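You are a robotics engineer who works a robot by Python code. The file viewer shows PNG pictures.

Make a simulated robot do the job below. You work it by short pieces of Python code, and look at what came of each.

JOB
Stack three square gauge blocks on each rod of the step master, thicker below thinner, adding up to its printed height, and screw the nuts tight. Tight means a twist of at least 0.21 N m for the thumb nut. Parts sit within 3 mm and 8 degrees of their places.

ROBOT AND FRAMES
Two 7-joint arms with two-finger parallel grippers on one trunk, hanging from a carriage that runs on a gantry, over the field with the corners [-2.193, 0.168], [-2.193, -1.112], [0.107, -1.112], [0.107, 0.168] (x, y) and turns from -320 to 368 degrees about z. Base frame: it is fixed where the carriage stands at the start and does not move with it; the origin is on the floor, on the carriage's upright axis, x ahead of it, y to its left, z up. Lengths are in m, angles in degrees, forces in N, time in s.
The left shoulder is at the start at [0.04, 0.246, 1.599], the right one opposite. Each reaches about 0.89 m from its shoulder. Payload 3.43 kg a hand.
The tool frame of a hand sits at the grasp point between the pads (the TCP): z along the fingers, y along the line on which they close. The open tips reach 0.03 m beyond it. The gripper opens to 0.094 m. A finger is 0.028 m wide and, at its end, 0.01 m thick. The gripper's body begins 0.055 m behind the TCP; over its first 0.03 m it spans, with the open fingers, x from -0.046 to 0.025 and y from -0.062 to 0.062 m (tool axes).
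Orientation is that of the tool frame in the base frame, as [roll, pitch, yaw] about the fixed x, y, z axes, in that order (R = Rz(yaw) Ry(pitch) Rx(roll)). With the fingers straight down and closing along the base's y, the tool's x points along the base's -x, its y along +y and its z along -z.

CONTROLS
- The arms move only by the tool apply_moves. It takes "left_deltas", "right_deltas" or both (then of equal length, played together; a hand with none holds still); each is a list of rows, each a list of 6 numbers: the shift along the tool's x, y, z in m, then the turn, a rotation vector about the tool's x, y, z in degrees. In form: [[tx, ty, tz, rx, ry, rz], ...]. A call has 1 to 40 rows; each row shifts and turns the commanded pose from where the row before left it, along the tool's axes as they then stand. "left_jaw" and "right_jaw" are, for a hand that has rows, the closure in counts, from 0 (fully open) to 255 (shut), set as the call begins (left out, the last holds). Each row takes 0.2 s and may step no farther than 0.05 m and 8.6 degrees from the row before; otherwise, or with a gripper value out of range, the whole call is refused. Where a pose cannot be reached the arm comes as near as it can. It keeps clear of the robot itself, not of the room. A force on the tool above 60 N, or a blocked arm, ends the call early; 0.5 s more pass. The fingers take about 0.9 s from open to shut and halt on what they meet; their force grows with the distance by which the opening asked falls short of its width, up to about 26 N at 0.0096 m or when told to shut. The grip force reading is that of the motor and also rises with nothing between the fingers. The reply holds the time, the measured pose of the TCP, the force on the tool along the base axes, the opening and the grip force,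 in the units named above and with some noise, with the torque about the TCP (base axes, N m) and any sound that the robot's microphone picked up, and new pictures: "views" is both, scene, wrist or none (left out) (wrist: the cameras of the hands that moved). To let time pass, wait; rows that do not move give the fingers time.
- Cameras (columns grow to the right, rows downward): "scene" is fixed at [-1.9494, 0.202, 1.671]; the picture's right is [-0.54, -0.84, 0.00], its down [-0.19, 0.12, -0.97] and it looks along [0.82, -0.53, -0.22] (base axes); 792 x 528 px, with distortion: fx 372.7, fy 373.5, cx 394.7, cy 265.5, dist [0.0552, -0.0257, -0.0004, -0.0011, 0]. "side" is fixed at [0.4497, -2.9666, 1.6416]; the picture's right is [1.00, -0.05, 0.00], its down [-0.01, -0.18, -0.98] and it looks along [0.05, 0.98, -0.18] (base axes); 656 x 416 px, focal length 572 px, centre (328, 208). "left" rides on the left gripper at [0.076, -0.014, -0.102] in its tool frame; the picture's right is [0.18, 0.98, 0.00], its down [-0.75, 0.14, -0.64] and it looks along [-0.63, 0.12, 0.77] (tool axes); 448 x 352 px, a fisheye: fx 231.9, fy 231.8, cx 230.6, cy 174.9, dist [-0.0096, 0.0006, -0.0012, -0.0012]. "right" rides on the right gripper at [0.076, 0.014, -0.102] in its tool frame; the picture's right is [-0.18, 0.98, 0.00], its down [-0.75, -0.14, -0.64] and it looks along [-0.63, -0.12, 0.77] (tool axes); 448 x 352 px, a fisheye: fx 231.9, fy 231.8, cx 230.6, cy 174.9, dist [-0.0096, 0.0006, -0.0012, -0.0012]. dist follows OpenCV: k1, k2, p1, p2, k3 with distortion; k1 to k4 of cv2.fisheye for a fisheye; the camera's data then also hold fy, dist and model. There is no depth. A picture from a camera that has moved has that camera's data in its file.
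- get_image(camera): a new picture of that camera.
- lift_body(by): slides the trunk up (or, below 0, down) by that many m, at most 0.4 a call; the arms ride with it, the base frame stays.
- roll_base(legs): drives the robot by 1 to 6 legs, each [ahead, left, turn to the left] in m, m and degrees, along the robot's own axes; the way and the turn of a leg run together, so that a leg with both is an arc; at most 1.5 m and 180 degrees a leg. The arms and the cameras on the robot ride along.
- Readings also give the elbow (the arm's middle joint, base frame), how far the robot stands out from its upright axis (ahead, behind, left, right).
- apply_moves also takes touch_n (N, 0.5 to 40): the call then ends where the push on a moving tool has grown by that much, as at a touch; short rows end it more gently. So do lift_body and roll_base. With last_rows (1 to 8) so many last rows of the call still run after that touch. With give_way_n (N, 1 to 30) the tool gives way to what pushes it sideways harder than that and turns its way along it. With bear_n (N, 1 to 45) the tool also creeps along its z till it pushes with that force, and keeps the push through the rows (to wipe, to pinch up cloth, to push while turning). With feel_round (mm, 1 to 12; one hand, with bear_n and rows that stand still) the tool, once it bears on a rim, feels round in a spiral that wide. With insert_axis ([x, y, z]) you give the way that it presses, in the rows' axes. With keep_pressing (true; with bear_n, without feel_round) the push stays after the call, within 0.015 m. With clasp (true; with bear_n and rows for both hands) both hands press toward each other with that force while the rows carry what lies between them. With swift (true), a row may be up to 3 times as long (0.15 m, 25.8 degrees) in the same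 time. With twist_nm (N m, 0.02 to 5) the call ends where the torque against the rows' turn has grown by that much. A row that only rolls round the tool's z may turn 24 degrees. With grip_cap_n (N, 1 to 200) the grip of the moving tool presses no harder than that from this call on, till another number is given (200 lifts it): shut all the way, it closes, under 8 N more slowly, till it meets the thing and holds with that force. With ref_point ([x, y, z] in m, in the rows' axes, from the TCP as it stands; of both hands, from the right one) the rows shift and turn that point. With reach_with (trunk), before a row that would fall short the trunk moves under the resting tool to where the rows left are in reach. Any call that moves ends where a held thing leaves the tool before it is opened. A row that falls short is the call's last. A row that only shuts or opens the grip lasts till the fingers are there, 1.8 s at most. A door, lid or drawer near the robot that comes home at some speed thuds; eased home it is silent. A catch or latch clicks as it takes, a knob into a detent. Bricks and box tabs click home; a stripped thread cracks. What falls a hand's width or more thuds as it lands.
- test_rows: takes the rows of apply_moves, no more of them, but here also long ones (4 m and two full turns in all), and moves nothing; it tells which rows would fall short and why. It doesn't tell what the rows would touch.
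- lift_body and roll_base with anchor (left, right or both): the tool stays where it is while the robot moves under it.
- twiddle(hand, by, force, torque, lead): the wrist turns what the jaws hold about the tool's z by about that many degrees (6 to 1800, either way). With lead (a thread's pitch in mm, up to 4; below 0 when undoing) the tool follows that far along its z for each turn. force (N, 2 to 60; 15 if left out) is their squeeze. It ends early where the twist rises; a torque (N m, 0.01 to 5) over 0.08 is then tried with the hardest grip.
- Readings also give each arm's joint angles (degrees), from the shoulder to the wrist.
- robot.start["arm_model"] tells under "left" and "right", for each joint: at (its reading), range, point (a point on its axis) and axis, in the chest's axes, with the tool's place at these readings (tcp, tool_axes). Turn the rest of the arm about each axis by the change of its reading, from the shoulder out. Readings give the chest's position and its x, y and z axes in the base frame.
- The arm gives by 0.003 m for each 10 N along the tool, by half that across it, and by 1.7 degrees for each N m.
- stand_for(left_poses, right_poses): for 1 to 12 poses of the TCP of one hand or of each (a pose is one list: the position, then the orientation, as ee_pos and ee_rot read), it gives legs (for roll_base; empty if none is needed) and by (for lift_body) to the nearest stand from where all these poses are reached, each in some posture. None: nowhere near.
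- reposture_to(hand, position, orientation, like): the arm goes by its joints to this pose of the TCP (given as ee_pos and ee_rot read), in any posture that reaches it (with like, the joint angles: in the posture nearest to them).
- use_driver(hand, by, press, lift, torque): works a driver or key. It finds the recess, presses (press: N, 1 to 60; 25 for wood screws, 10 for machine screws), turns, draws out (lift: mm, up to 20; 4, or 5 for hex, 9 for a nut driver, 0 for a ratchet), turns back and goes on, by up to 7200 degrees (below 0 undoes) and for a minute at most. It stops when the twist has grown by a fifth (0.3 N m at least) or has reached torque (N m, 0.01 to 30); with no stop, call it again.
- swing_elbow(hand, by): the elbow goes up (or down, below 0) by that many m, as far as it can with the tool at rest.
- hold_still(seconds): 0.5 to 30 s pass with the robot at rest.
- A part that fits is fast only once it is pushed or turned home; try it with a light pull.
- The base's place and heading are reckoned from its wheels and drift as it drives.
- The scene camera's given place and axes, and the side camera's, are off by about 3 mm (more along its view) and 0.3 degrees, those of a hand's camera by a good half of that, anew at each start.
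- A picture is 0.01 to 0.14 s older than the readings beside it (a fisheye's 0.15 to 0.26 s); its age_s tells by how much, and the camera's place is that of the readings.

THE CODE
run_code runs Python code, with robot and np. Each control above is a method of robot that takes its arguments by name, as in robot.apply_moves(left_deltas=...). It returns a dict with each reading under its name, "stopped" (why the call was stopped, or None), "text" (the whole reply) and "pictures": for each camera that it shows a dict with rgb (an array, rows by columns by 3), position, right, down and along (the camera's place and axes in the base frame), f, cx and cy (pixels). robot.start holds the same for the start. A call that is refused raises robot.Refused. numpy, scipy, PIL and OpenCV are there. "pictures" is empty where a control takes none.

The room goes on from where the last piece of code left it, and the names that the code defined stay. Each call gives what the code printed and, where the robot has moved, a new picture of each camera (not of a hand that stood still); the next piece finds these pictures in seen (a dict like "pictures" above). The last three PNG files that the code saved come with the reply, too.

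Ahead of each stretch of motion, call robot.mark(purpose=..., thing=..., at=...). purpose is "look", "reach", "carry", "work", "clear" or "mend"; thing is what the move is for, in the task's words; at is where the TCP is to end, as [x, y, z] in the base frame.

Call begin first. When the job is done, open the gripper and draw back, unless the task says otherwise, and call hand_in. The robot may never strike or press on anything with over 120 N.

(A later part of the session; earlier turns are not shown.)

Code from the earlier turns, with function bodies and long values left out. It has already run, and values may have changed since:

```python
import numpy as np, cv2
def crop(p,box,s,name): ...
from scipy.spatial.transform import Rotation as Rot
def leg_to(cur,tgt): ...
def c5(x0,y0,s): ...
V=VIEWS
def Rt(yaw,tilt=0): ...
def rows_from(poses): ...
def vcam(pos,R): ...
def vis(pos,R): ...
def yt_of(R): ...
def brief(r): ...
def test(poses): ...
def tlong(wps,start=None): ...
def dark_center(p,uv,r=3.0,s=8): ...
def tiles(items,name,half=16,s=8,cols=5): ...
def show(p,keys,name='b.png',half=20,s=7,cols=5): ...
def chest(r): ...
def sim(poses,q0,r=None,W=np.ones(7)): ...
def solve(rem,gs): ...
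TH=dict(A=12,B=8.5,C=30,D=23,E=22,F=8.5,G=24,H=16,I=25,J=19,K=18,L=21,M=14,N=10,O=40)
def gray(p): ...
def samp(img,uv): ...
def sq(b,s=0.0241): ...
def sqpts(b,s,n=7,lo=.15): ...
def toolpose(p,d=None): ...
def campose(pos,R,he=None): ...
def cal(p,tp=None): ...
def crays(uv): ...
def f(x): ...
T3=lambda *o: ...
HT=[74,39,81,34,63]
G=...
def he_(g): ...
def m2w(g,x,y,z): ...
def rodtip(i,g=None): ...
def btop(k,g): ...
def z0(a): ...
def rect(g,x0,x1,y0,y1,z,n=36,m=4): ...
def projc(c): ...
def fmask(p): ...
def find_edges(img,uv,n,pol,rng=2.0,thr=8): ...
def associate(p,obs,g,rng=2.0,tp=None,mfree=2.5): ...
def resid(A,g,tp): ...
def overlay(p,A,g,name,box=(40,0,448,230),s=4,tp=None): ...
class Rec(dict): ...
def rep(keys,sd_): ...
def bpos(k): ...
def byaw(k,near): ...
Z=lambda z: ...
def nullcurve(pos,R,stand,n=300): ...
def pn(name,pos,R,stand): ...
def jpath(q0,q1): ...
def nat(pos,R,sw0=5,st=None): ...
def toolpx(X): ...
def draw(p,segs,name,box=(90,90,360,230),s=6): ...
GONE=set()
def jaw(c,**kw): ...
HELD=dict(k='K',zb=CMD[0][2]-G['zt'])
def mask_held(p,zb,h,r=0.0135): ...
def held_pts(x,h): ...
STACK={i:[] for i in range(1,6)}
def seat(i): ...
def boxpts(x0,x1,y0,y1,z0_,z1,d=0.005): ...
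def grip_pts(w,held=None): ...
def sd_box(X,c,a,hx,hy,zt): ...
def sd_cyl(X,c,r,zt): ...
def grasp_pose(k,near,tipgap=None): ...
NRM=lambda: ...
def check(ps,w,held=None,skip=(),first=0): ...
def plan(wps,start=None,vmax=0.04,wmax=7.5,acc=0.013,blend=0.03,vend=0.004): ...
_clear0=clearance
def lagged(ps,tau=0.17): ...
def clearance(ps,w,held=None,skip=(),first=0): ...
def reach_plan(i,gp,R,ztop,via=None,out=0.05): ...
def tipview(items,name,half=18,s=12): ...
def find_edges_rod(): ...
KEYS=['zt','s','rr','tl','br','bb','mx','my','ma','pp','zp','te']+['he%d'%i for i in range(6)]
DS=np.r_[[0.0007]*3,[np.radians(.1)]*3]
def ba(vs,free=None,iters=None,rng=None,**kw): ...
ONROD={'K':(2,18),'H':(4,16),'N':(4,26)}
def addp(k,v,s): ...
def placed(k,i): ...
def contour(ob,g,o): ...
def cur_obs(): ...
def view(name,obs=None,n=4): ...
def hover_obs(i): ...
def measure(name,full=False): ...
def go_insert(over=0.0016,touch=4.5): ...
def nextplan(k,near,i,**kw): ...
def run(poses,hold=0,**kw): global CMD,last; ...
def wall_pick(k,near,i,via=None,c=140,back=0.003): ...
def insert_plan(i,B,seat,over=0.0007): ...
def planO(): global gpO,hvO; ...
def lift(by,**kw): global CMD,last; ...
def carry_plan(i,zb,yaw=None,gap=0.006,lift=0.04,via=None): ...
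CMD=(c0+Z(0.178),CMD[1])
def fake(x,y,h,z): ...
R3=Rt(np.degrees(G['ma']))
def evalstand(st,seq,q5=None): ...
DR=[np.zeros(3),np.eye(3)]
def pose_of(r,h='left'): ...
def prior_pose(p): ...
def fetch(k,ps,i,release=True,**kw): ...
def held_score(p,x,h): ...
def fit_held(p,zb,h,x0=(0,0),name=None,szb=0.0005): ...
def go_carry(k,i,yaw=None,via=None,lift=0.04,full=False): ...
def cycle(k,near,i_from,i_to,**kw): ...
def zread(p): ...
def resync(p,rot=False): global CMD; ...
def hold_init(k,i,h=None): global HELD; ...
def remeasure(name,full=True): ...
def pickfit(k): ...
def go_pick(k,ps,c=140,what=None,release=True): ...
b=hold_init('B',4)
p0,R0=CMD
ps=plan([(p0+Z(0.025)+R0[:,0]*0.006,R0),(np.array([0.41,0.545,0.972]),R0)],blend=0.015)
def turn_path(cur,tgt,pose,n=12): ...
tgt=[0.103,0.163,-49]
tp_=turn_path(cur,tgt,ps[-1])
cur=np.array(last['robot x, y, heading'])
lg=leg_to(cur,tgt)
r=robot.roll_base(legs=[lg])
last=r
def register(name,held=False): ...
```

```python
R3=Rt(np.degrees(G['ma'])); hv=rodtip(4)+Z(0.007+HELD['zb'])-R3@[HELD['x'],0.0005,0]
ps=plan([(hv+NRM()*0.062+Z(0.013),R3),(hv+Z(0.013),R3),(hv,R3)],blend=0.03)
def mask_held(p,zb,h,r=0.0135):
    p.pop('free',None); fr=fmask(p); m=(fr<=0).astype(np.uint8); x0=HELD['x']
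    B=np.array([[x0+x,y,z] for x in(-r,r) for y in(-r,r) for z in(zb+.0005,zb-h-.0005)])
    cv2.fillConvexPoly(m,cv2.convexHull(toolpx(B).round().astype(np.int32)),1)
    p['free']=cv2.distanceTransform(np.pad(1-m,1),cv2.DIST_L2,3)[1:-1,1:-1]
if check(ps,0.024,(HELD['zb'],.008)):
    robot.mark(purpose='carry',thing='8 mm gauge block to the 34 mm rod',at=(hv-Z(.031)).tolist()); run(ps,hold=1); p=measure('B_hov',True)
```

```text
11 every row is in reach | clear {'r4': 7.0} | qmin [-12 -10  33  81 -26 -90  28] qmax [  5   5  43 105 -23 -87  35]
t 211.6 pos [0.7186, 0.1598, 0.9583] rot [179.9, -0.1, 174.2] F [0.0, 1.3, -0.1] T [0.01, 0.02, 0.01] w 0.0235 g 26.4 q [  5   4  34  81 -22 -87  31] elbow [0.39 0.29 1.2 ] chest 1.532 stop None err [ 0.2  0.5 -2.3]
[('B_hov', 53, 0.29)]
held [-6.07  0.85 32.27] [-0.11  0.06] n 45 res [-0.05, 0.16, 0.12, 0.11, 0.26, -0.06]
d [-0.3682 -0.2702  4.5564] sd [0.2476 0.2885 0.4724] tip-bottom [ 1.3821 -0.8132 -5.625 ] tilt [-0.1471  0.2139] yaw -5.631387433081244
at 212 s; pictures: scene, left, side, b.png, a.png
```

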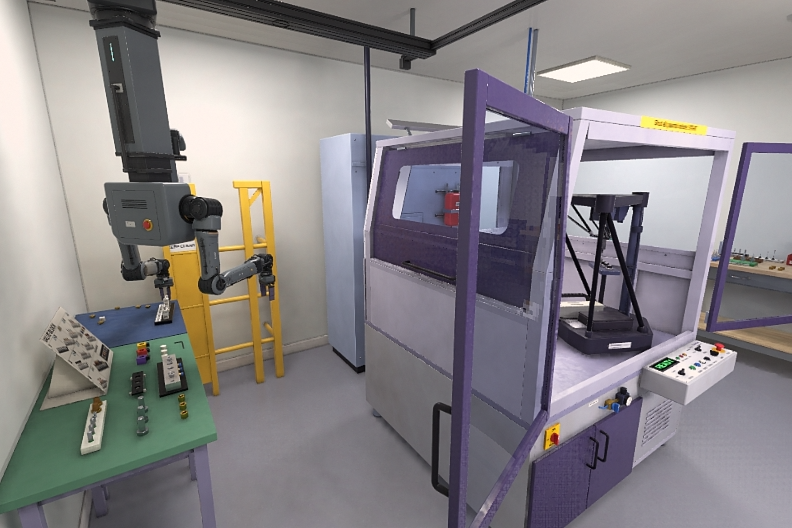

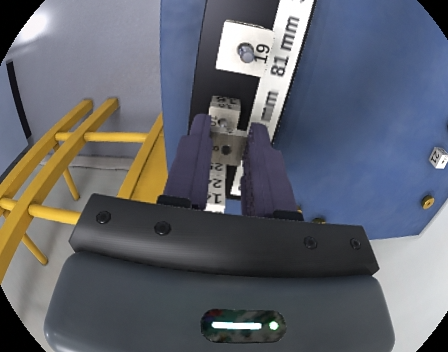

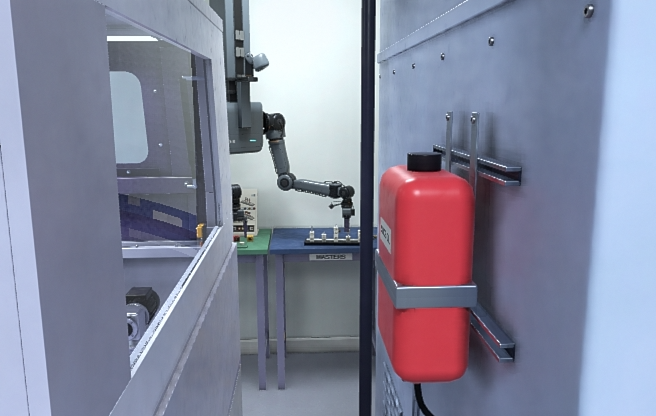

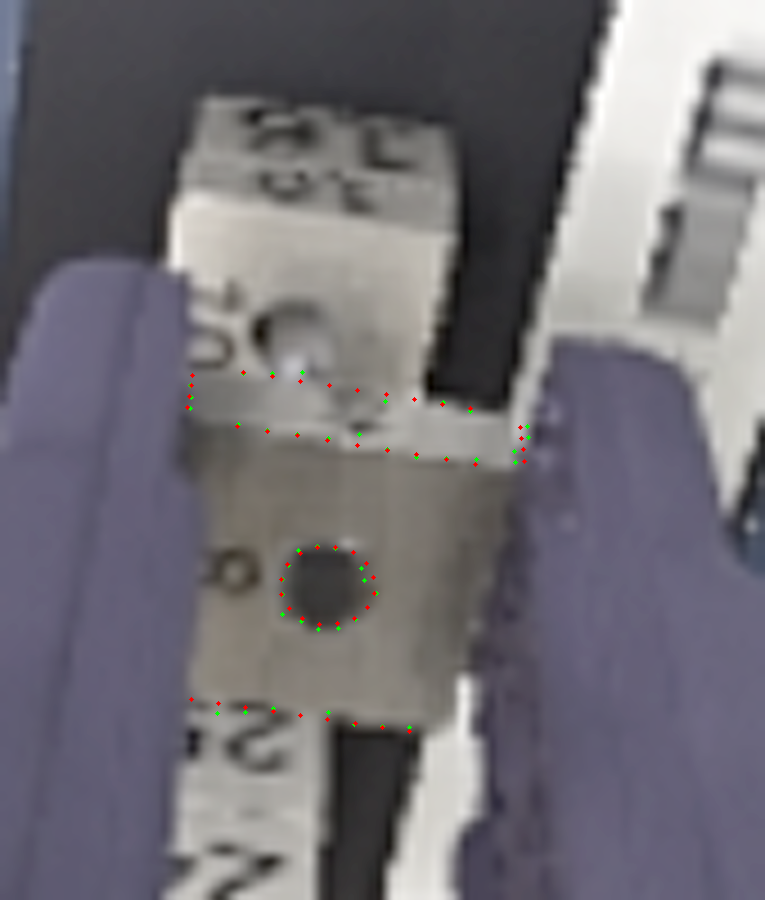

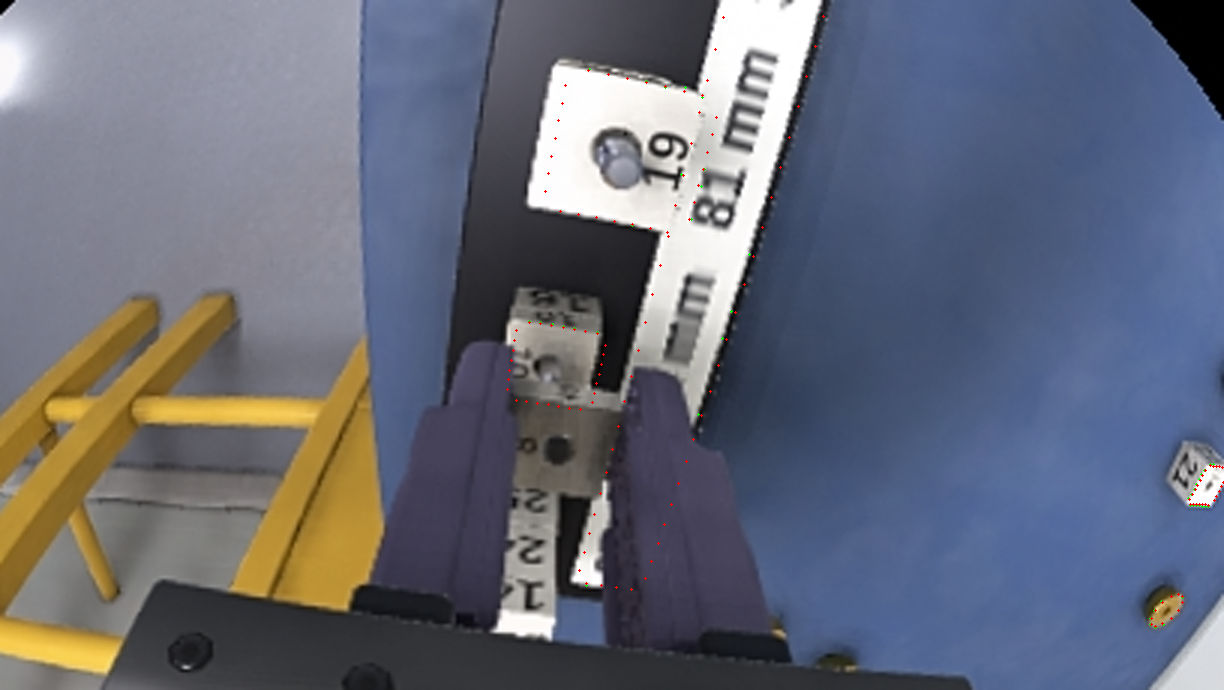

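```python
def coarse(name,rx=0.004,rz=0.002,st=0.0005):
    p=V[name]; p['d']=np.zeros(6); o,M=campose(*toolpose(p)); fr=fmask(p); Xs=[];Ns=[];Ps=[]
    for ob in p['obs']:
        X,N,pol,bn=contour(ob,G,o); cc=(X-o)@M; uv=projc(cc); ok=(cc[:,2]>0.02)&(uv[:,0]>6)&(uv[:,0]<441)&(uv[:,1]>6)&(uv[:,1]<345)
        ok[ok]=fr[uv[ok,1].round().astype(int),uv[ok,0].round().astype(int)]>5
        Xs.append(X[ok]);Ns.append(N[ok]);Ps+=[pol]*ok.sum()
    X=np.vstack(Xs);N=np.vstack(Ns);Ps=np.array(Ps); n=projc((X+1e-4*N-o)@M)-projc((X-o)@M); n/=np.linalg.norm(n,axis=1)[:,None]; g=gray(p); best=(-1e9,None)
    for dz in np.arange(-rz,rz+1e-6,0.001):
        for dx in np.arange(-rx,rx+1e-6,st):
            for dy in np.arange(-rx,rx+1e-6,st):
                uv=projc((X-o-[dx,dy,dz])@M); s=np.clip((samp(g,uv-n)-samp(g,uv+n))*Ps,-20,70).sum()
                if s>best[0]: best=(s,np.array([dx,dy,dz]))
    p['d'][:3]=best[1]; return best[1]
def remeasure(name,full=True):
    p=V[name]; i=HELD['i']; p['ds']=DS*[2.5,2.5,2.5,1,1,1.5]; c_=coarse(name); s=ba([name],free=[],rng=2.0)
    if full: s=ba(list(V),verbose=False)
    hx=fit_held(p,HELD['zb'],HELD['h'],(HELD['x'],0.0005),name='b.png'); tp=toolpose(p); resync(p); B=CMD[0]+tp[1]@hx[:3]; HELD['B']=B; HELD['hx']=hx
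    print('coarse',c_*1000,'d',p['d'][:3]*1000,'sd',s[name][:3]*1000,'tip-bottom',(rodtip(i)-B)*1000,'tilt',np.degrees(tp[1][:2,2]),'yaw',yt_of(tp[1])); overlay(p,p['A'],G,'a.png',s=3); return p
p=remeasure('B_hov',True); rep(KEYS,{})
```

```text
[('B_hov', 94, 0.22)]
held [-6.08  0.85 32.3 ] [-0.12  0.07] n 45 res [-0.05, 0.16, 0.12, 0.1, 0.26, -0.06]
coarse [0.  2.5 2. ] d [-0.0606  1.8252  4.242 ] sd [0.2409 0.1642 0.3861] tip-bottom [ 1.0273 -2.8806 -5.5594] tilt [-0.116   0.1054] yaw -5.660080538064534
{'zt': (849.02, 0.0), 's': (23.8, 0.0), 'rr': (2.94, 0.0), 'tl': (1.71, 0.0), 'br': (-12.81, 0.0), 'bb': (0.19, 0.0), 'mx': (658.01, 0.0), 'my': (164.14, 0.0), 'ma': (-5.77, 0.0), 'pp': (68.03, 0.0), 'zp': (871.58, 0.0), 'te': (15.57, 0.0), 'he0': (0.42, 0.0), 'he1': (2.39, 0.0), 'he2': (1.17, 0.0), 'he3': (-0.11, 0.0), 'he4': (0.1, 0.0), 'he5': (0.07, 0.0)}
at 212 s; pictures: b.png, a.png
```

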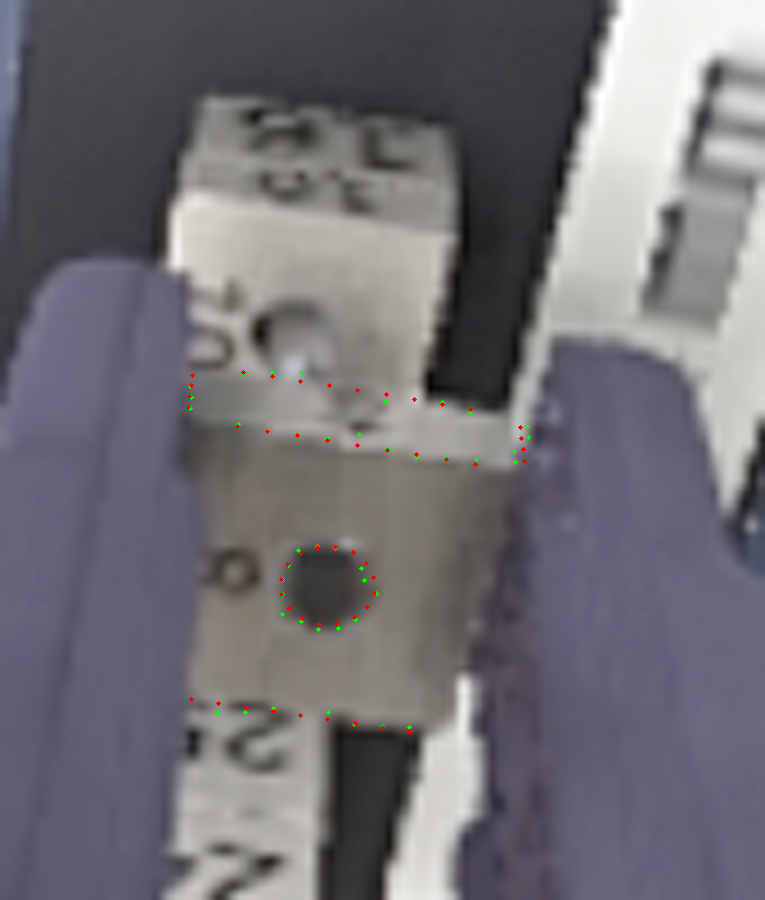

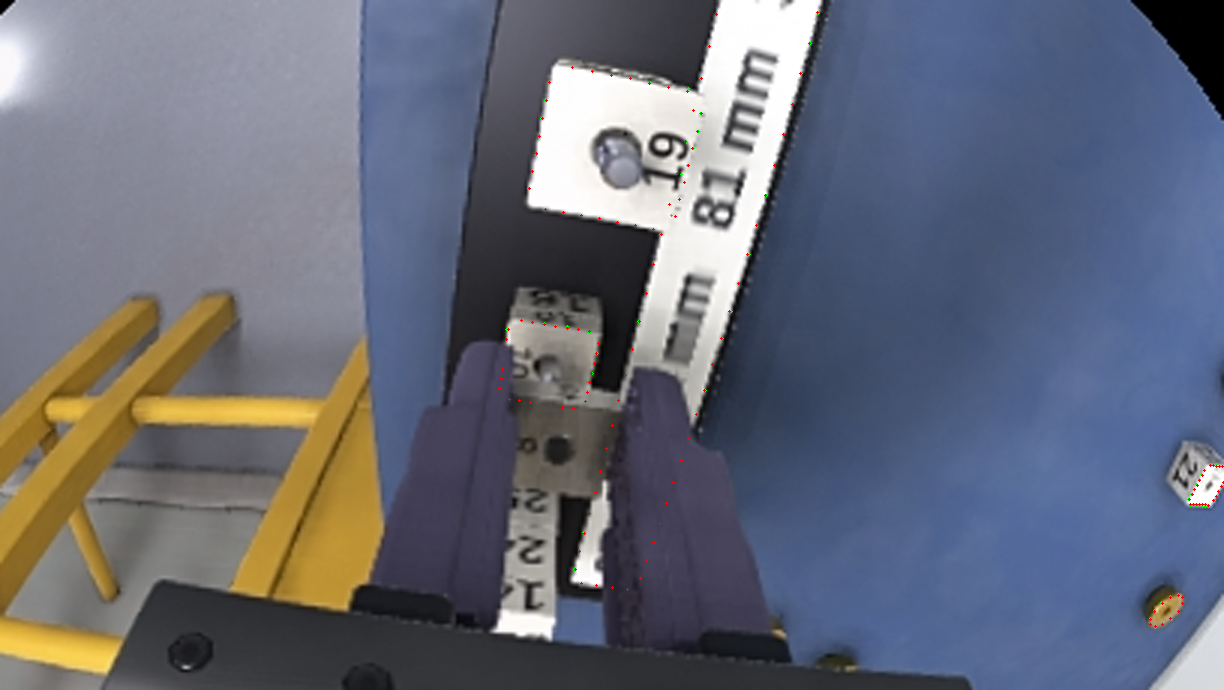

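```python
V['B_hov']['ds']=DS*[5,5,8,2,2,2]
last=robot.hold_still(seconds=0.5); print(brief(last)); p=measure('B_hov2',False)
```

```text
t 212.1 pos [0.7187, 0.1602, 0.9586] rot [179.9, 0.0, 174.3] F [0.2, 0.9, -0.7] T [0.0, -0.02, 0.01] w 0.0235 g 26.4 q [  5   4  34  81 -22 -87  31] elbow [0.38 0.28 1.2 ] chest 1.532 stop None
[('B_hov2', 89, 0.22)]
held [-6.13  0.78 32.21] [-0.28 -0.01] n 46 res [0.04, 0.29, -0.2, -0.03, 0.19, -0.09]
coarse [-0.5  1.5  1. ] d [-0.4635  1.2111  1.4472] sd [0.093  0.0818 0.3437] tip-bottom [ 1.2275 -2.5325 -5.9731] tilt [-0.0597  0.0142] yaw -5.65120075552656
at 212 s; pictures: scene, side, b.png, a.png
```

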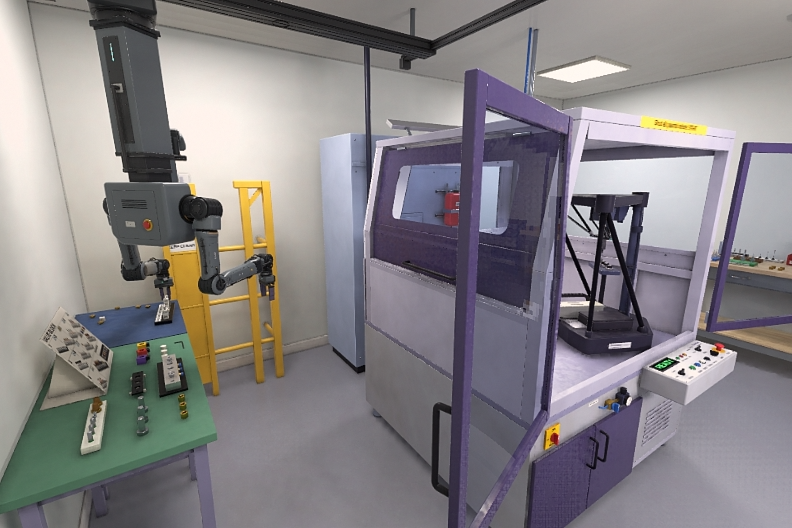

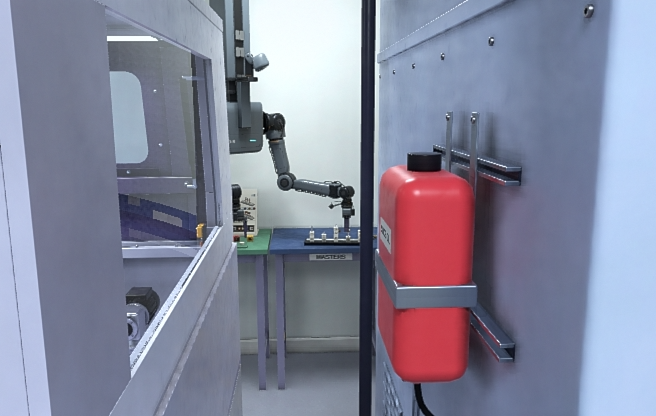

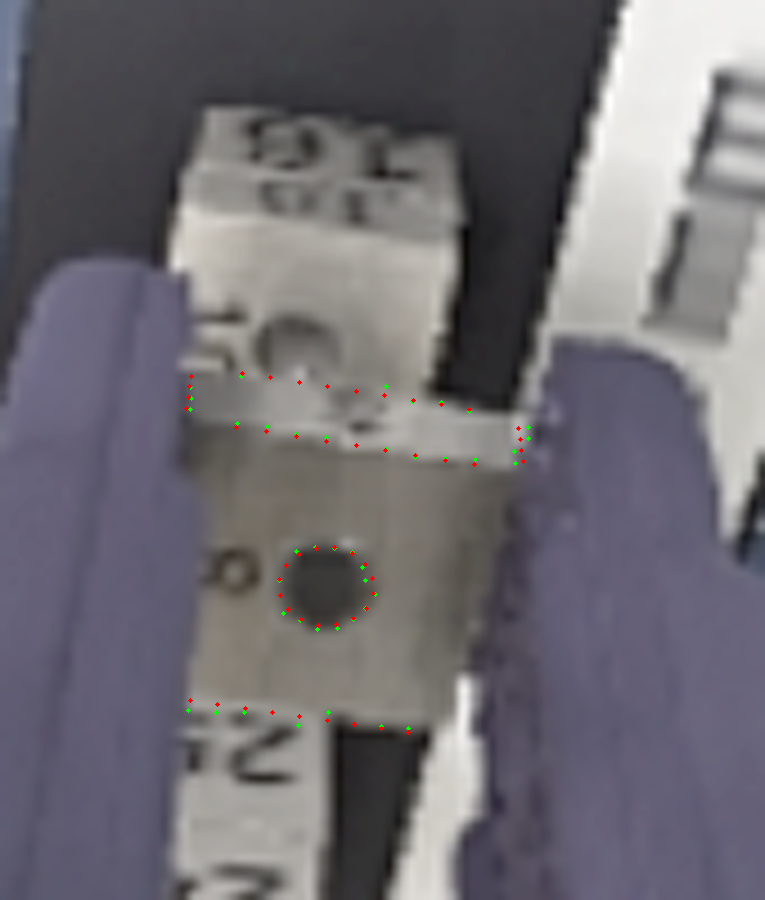

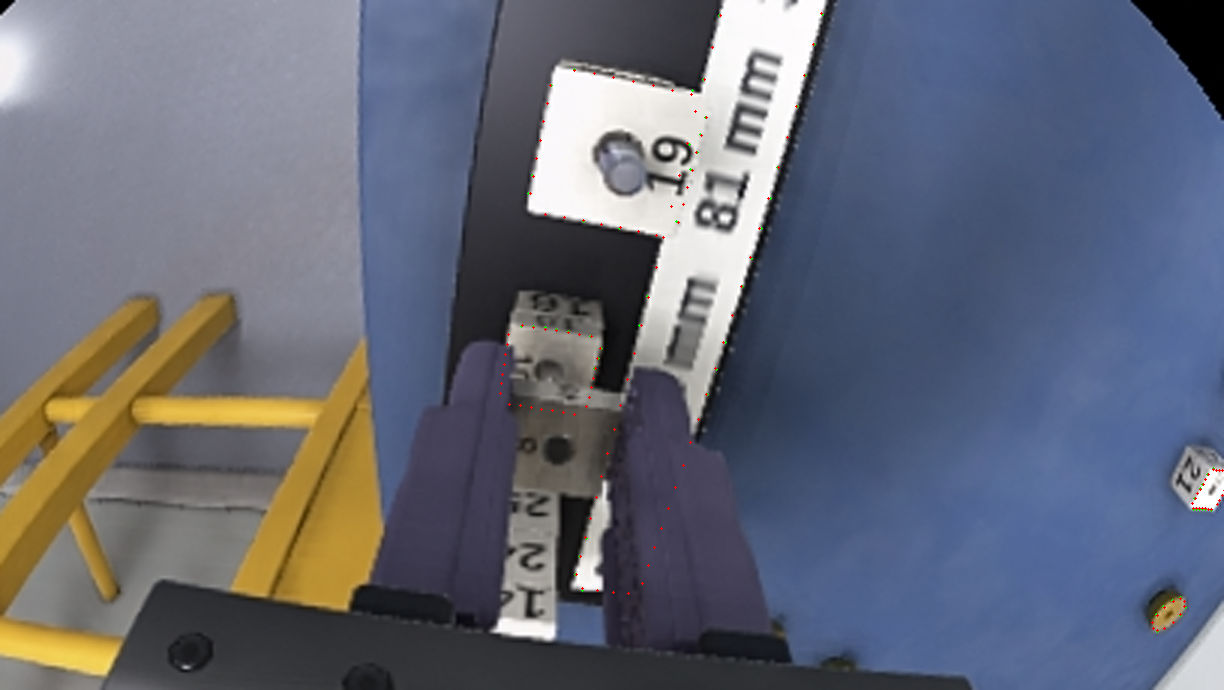

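```python
DR[0]=DR[0]+[-0.0003,0.0011,0]
def go_insert(over=0.0012,touch=4.5):
    i=HELD['i']; ps=insert_plan(i,HELD['B'],seat(i),over); print('tip to palm',round((ps[-1][0][2]+0.055-rodtip(i)[2])*1000))
    r=run(ps,touch_n=touch); k=HELD['k']; nm=k+'_seat'
    p=view(nm,[o for o in hover_obs(i) if not(o[0]=='stop' and ONROD[o[1]][0]==i)]); mask_held(p,HELD['zb'],HELD['h']); p['ds']=DS*[1.5,1.5,2,1,1,1]
    coarse(nm,0.002); ba([nm],free=[],verbose=False,rng=2.); tp=toolpose(p); resync(p); B=CMD[0]+tp[1]@HELD['hx'][:3]
    dz=B[2]-seat(i); print('bottom above seat mm',round(dz*1000,2),'xy off',(B-rodtip(i))[:2]*1000,'d',p['d'][:3]*1000); crop(p,(150,60,320,220),4,'b.png')
    if abs(dz)<0.0018: STACK[i].append(TH[k]); placed(k,i); return True
    HELD['B']=B; return False
if go_insert(): ps,ok=nextplan('L',0,4)
```

```text
tip to palm 62
t 214.7 pos [0.7205, 0.1569, 0.9303] rot [179.9, 0.0, 174.3] F [-2.3, 0.0, 3.8] T [0.0, 0.03, 0.0] w 0.0235 g 26.6 q [  5   6  31  75 -20 -82  32] elbow [0.39 0.28 1.2 ] chest 1.532 stop None err [ 0.8 -0.9  2.2]
bottom above seat mm 1.47 xy off [ 0.6534 -0.3427] d [-0.1456  0.5198 -0.8858]
17 every row is in reach | clear {'s4': 7.9, 'L': 7.0, 'r4': 13.6} | qmin [ -1   4  32  48 -30 -89  10] qmax [  5  23  70  83 -20 -67  32]
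at 215 s; pictures: scene, left, side, b.png
```

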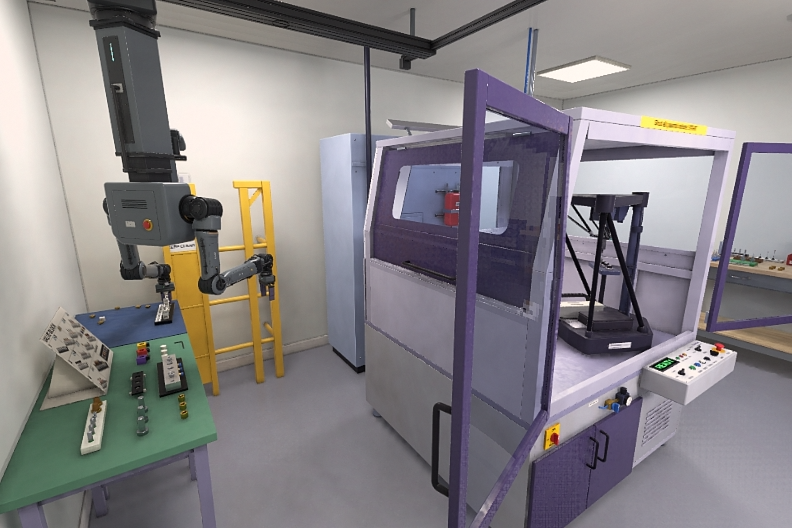

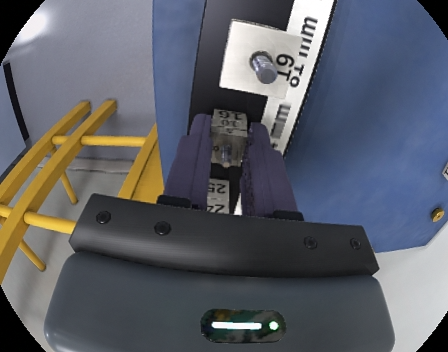

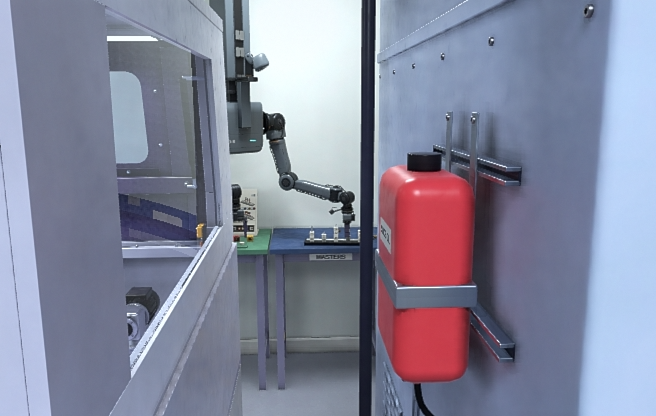

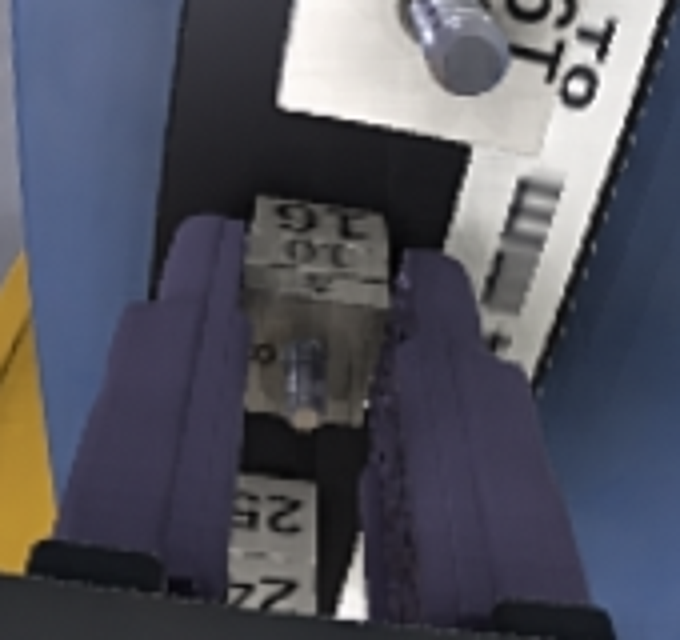

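```python
def pickfit(k):
    nm=k+'_pick'; p=V[nm]; p['obs']=[o for o in p['obs'] if o!=('top',k)]; p['ds']=DS*[2,2,3,1,1,1]; coarse(nm,0.003,0.003); ba([nm],free=[],rng=2.)
    tp=toolpose(p); b=tp[1].T@(bpos(k)+Z(G['zt'])-tp[0]); print('d',p['d'][:3]*1000,'in tool',b*1000); return b
def go_carry(k,i,yaw=None,via=None,lift=0.04,full=False):
    b=hold_init(k,i); ps=carry_plan(i,b[2],yaw,via=via,lift=lift)
    if not check(ps,0.024,(b[2],HELD['h']),skip=(k,)): return
    robot.mark(purpose='reach',thing='%d mm gauge block'%TH[k],at=CMD[0].tolist()); jaw(255); GONE.add(k)
    robot.mark(purpose='carry',thing='%d mm gauge block to the %d mm rod'%(TH[k],HT[i-1]),at=np.r_[rodtip(i)[:2],seat(i)+b[2]].tolist())
    run(ps,hold=3); return measure(k+'_hov',full)
p=fetch('L',ps,1,lift=0.05)
```

```text
t 215.7 pos [0.7214, 0.1569, 0.9281] rot [179.9, 0.0, 174.3] F [0.2, 0.2, 0.1] T [0.0, 0.0, 0.01] w 0.0426 g 0.0 q [  5   6  31  74 -20 -82  32] elbow [0.4  0.29 1.2 ] chest 1.532 stop None err [ 1.1 -0.5 -2.7]
t 219.3 pos [0.7527, 0.4818, 0.884] rot [-179.9, 0.2, -175.7] F [0.0, -0.3, 0.3] T [-0.01, 0.0, -0.03] w 0.0426 g 0.0 q [ -1  23  66  48 -26 -67  10] elbow [0.45 0.39 1.23] chest 1.532 stop None err [ 1.6 -0.7 -0. ]
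[('L_pick', 65, 0.29)]
d [-2.1463  1.8489  0.1816] in tool [-0.9937 -1.2901 35.2255]
17 every row is in reach | clear {'r1': 6.0} | qmin [-20 -21  31  51 -41 -94  11] qmax [ -1  22  72 119 -27 -69  50]
t 220.5 pos [0.7526, 0.4816, 0.8838] rot [-179.9, 0.2, -175.7] F [0.9, 0.1, -0.1] T [0.05, 0.02, 0.01] w 0.0230 g 26.5 q [ -1  23  66  48 -26 -67  10] elbow [0.44 0.39 1.23] chest 1.532 stop None err [ 2.7 -2.2 -0.6]
t 225.2 pos [0.5217, 0.1756, 1.0031] rot [-179.9, 0.1, 174.3] F [0.6, -0.1, -1.0] T [0.01, 0.02, -0.01] w 0.0230 g 25.9 q [-26  -4  10 118  24 -92   9] elbow [0.22 0.37 1.22] chest 1.531 stop None err [ 0.4 -2.1  0.6]
[('L_hov', 51, 0.27)]
held [-1.45  0.84 35.67] [0.14 0.07] n 50 res [0.06, -0.1, 0.03, -0.05, 0.02, 0.28]
coarse [ 0.  1. -1.] d [-0.3595  0.6368 -0.5483] sd [0.2984 0.1832 0.6937] tip-bottom [-0.0375  1.2806 -6.0511] tilt [ 0.1036 -0.1412] yaw -5.623416083295268
at 225 s; pictures: scene, left, side, b.png, a.png
```

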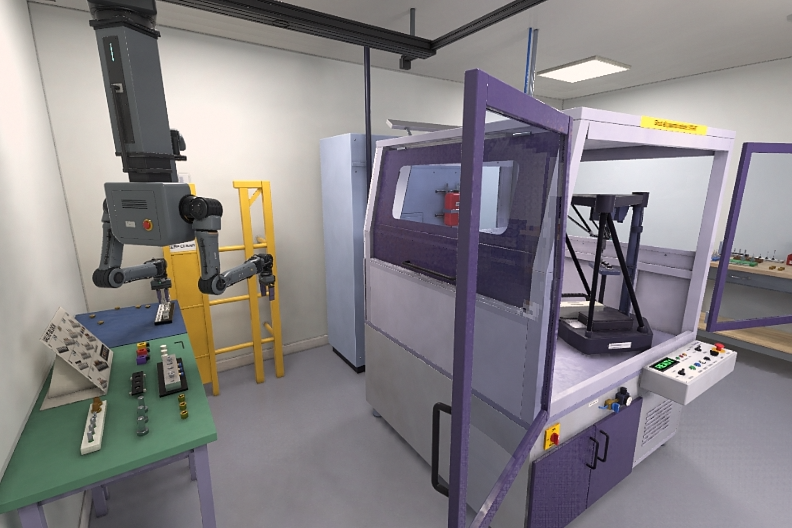

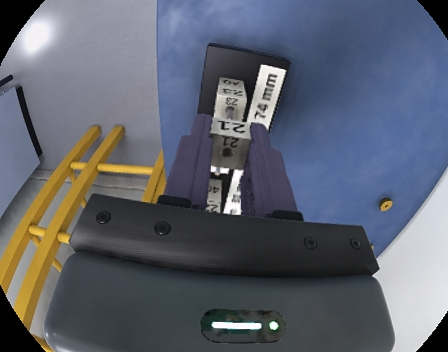

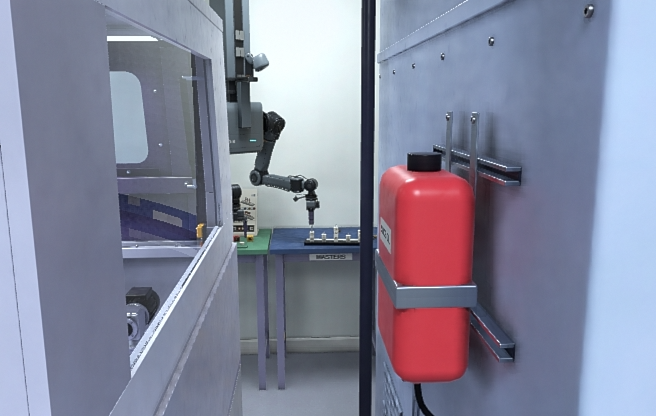

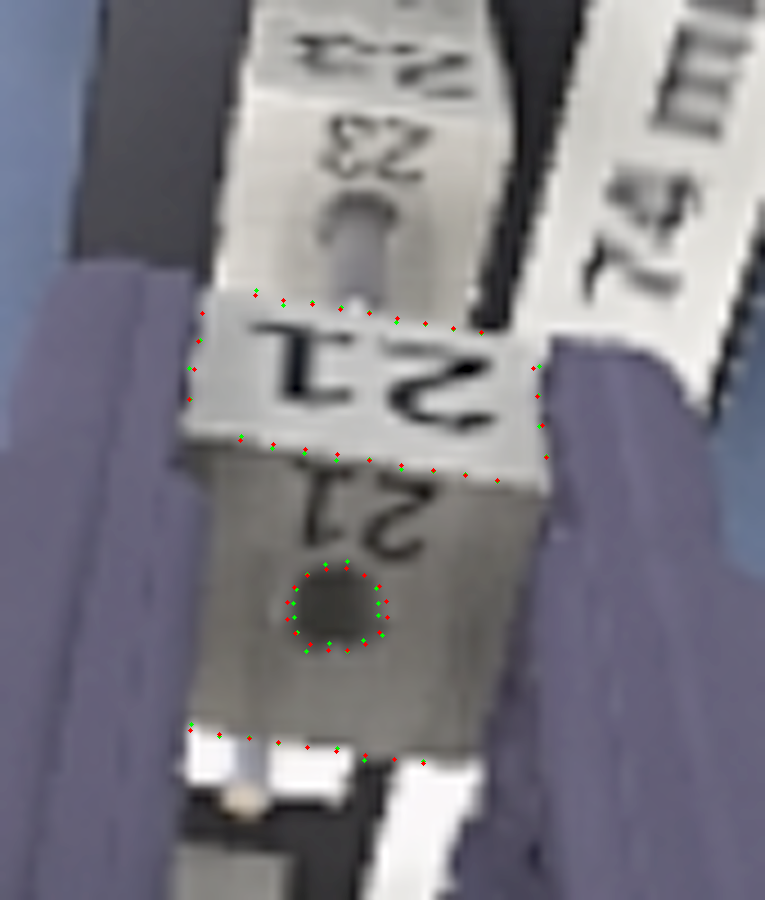

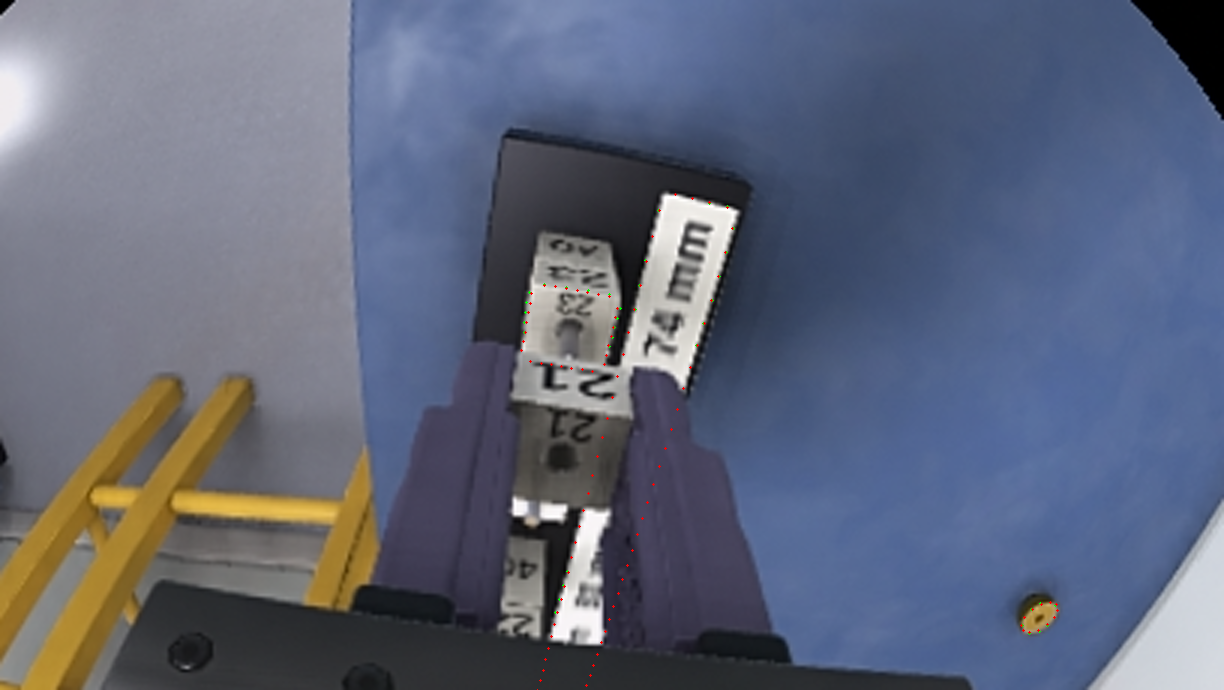

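```python
ok=go_insert(); print(STACK)
pts=np.array([V[v]['pr'][0][:2] for v in('B_seat','L_pick','L_hov')]); dd=np.array([V[v]['d'][:2] for v in('B_seat','L_pick','L_hov')]); c0=pts.mean(0); q=pts-c0
w=(q[:,0]*dd[:,1]-q[:,1]*dd[:,0]).sum()/(q**2).sum(); Rz=Rot.from_rotvec([0,0,w]).as_matrix(); t=np.r_[c0+dd.mean(0),0]-Rz@np.r_[c0,0]; DR[0]=Rz@DR[0]+t; DR[1]=Rz@DR[1]; print(np.degrees(w),dd.mean(0))
def at(v,X): p=V[v]; o,M=campose(*toolpose(p)); return (v,p,projc(((X-o)@M)[None])[0])
tiles([at('M_pick',bpos('n2')+Z(.856)),at('O_pick',bpos('n5')+Z(.856)),at('L_pick',bpos('n1')+Z(.856)),at('E_seat',rodtip(3)-Z(.012)),at('J_seat',rodtip(3)-Z(.007)),at('H_seat',rodtip(3)-Z(.01))],'a.png',half=28,s=8,cols=3)
```

```text
tip to palm 52
t 228.9 pos [0.5228, 0.1782, 0.9592] rot [-179.9, 0.1, 174.3] F [0.2, -0.3, 0.3] T [0.02, 0.02, -0.04] w 0.0230 g 25.9 q [-24  -9  14 110  23 -84   5] elbow [0.21 0.35 1.21] chest 1.531 stop stopped in row 15 (left hand): the force on the tool changed by as mu err [1.7 0.7 0.7]
bottom above seat mm -0.23 xy off [0.6625 0.7733] d [-0.7124  0.2355 -0.7583]
{1: [30, 23, 21], 2: [18, 12, 9], 3: [40, 22, 19], 4: [16, 10, 8], 5: [25, 24, 14]}
0.29287008804158576 [-0.0009  0.001 ]
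at 229 s; pictures: scene, left, side, b.png, a.png
```

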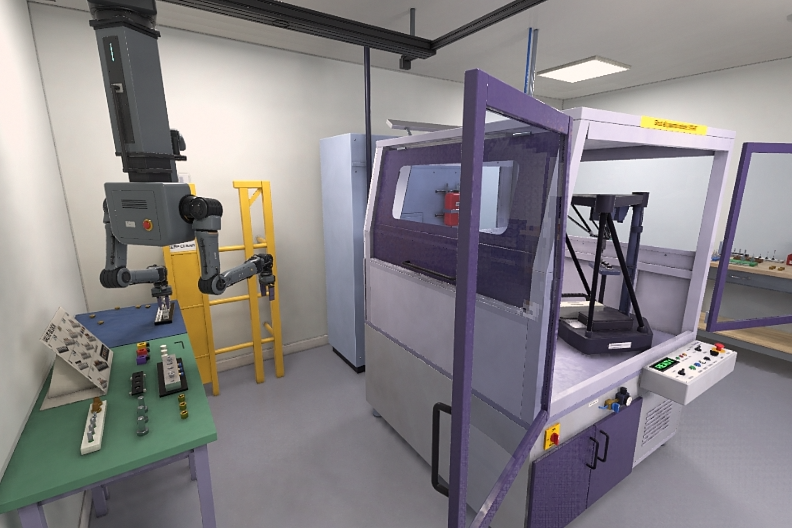

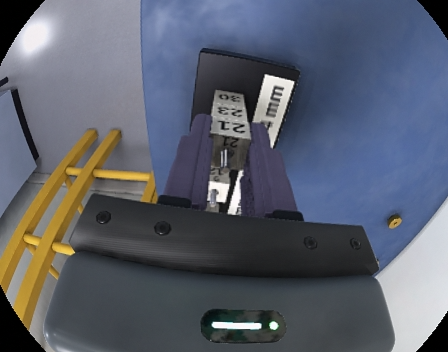

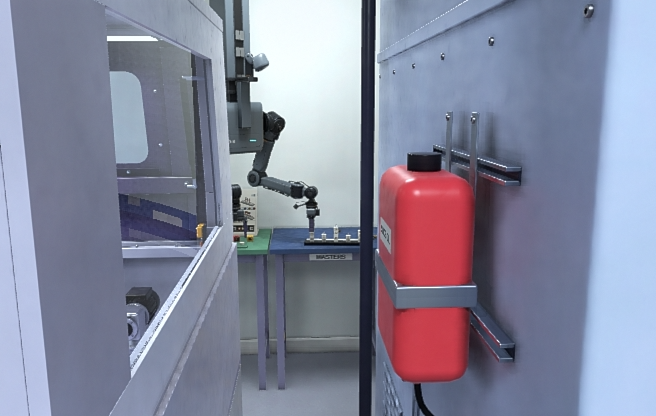

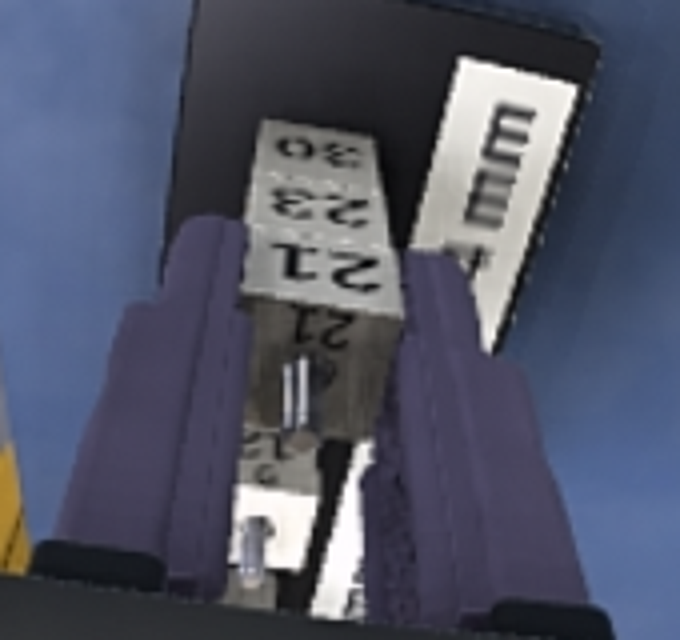

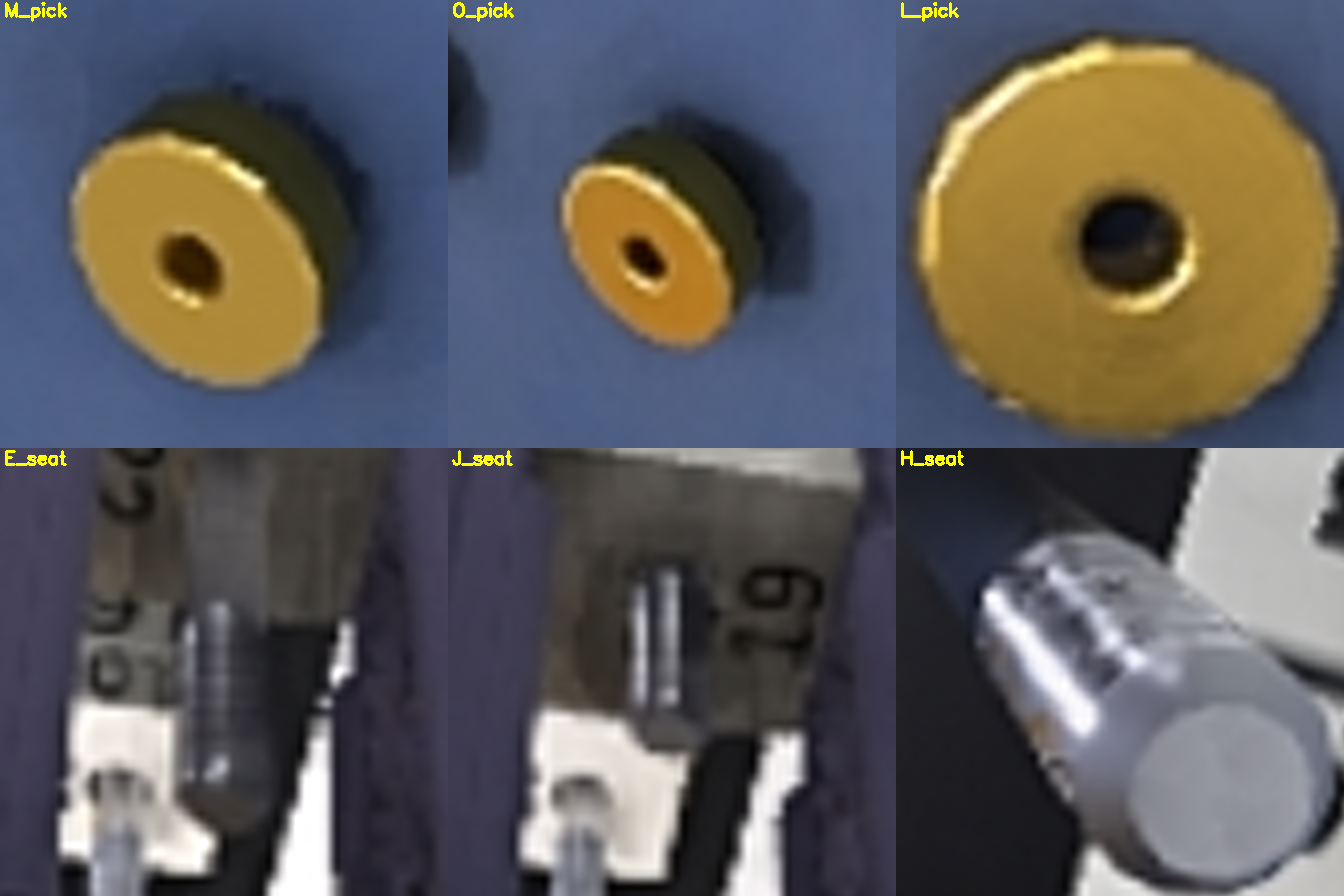

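```python
def nut_pose(k,yaw): R=Rt(yaw); return bpos(k)+Z(G['zt']+0.0042+0.03)-R@[0,0.0007,0],R
gp,R=nut_pose('n1',45); ps=reach_plan(1,gp,R,G['zt']+.014); ok=check(ps,0.046)
if ok: p=go_pick('n1',ps,c=130)
```

```text
18 every row is in reach | clear {'n1': 8.0, 's1': 10.9, 'r1': 13.0} | qmin [-27 -14  11  63  23 -92 -12] qmax [  9   9  80 120  27 -72   7]
t 229.6 pos [0.5229, 0.1782, 0.9591] rot [-179.9, 0.1, 174.3] F [-0.4, 0.1, 1.1] T [-0.02, -0.03, 0.02] w 0.0462 g 0.1 q [-24  -9  14 110  23 -84   5] elbow [0.21 0.35 1.21] chest 1.531 stop None err [ 0.7  0.2 -0.4]
t 233.8 pos [0.6957, 0.4847, 0.8835] rot [-179.9, -0.1, -134.9] F [-0.7, -0.1, 0.3] T [0.06, -0.02, -0.02] w 0.0462 g 0.0 q [ 11   9  81  63  29 -71 -14] elbow [0.42 0.3  1.21] chest 1.532 stop None err [-0.9  0.1  0.3]
[('n1_pick', 41, 0.27)]
d [ 1.6365  0.3476 -0.2358] in tool [ 0.6123  1.0036 33.8093]
at 234 s; pictures: scene, left, side, a.png
```

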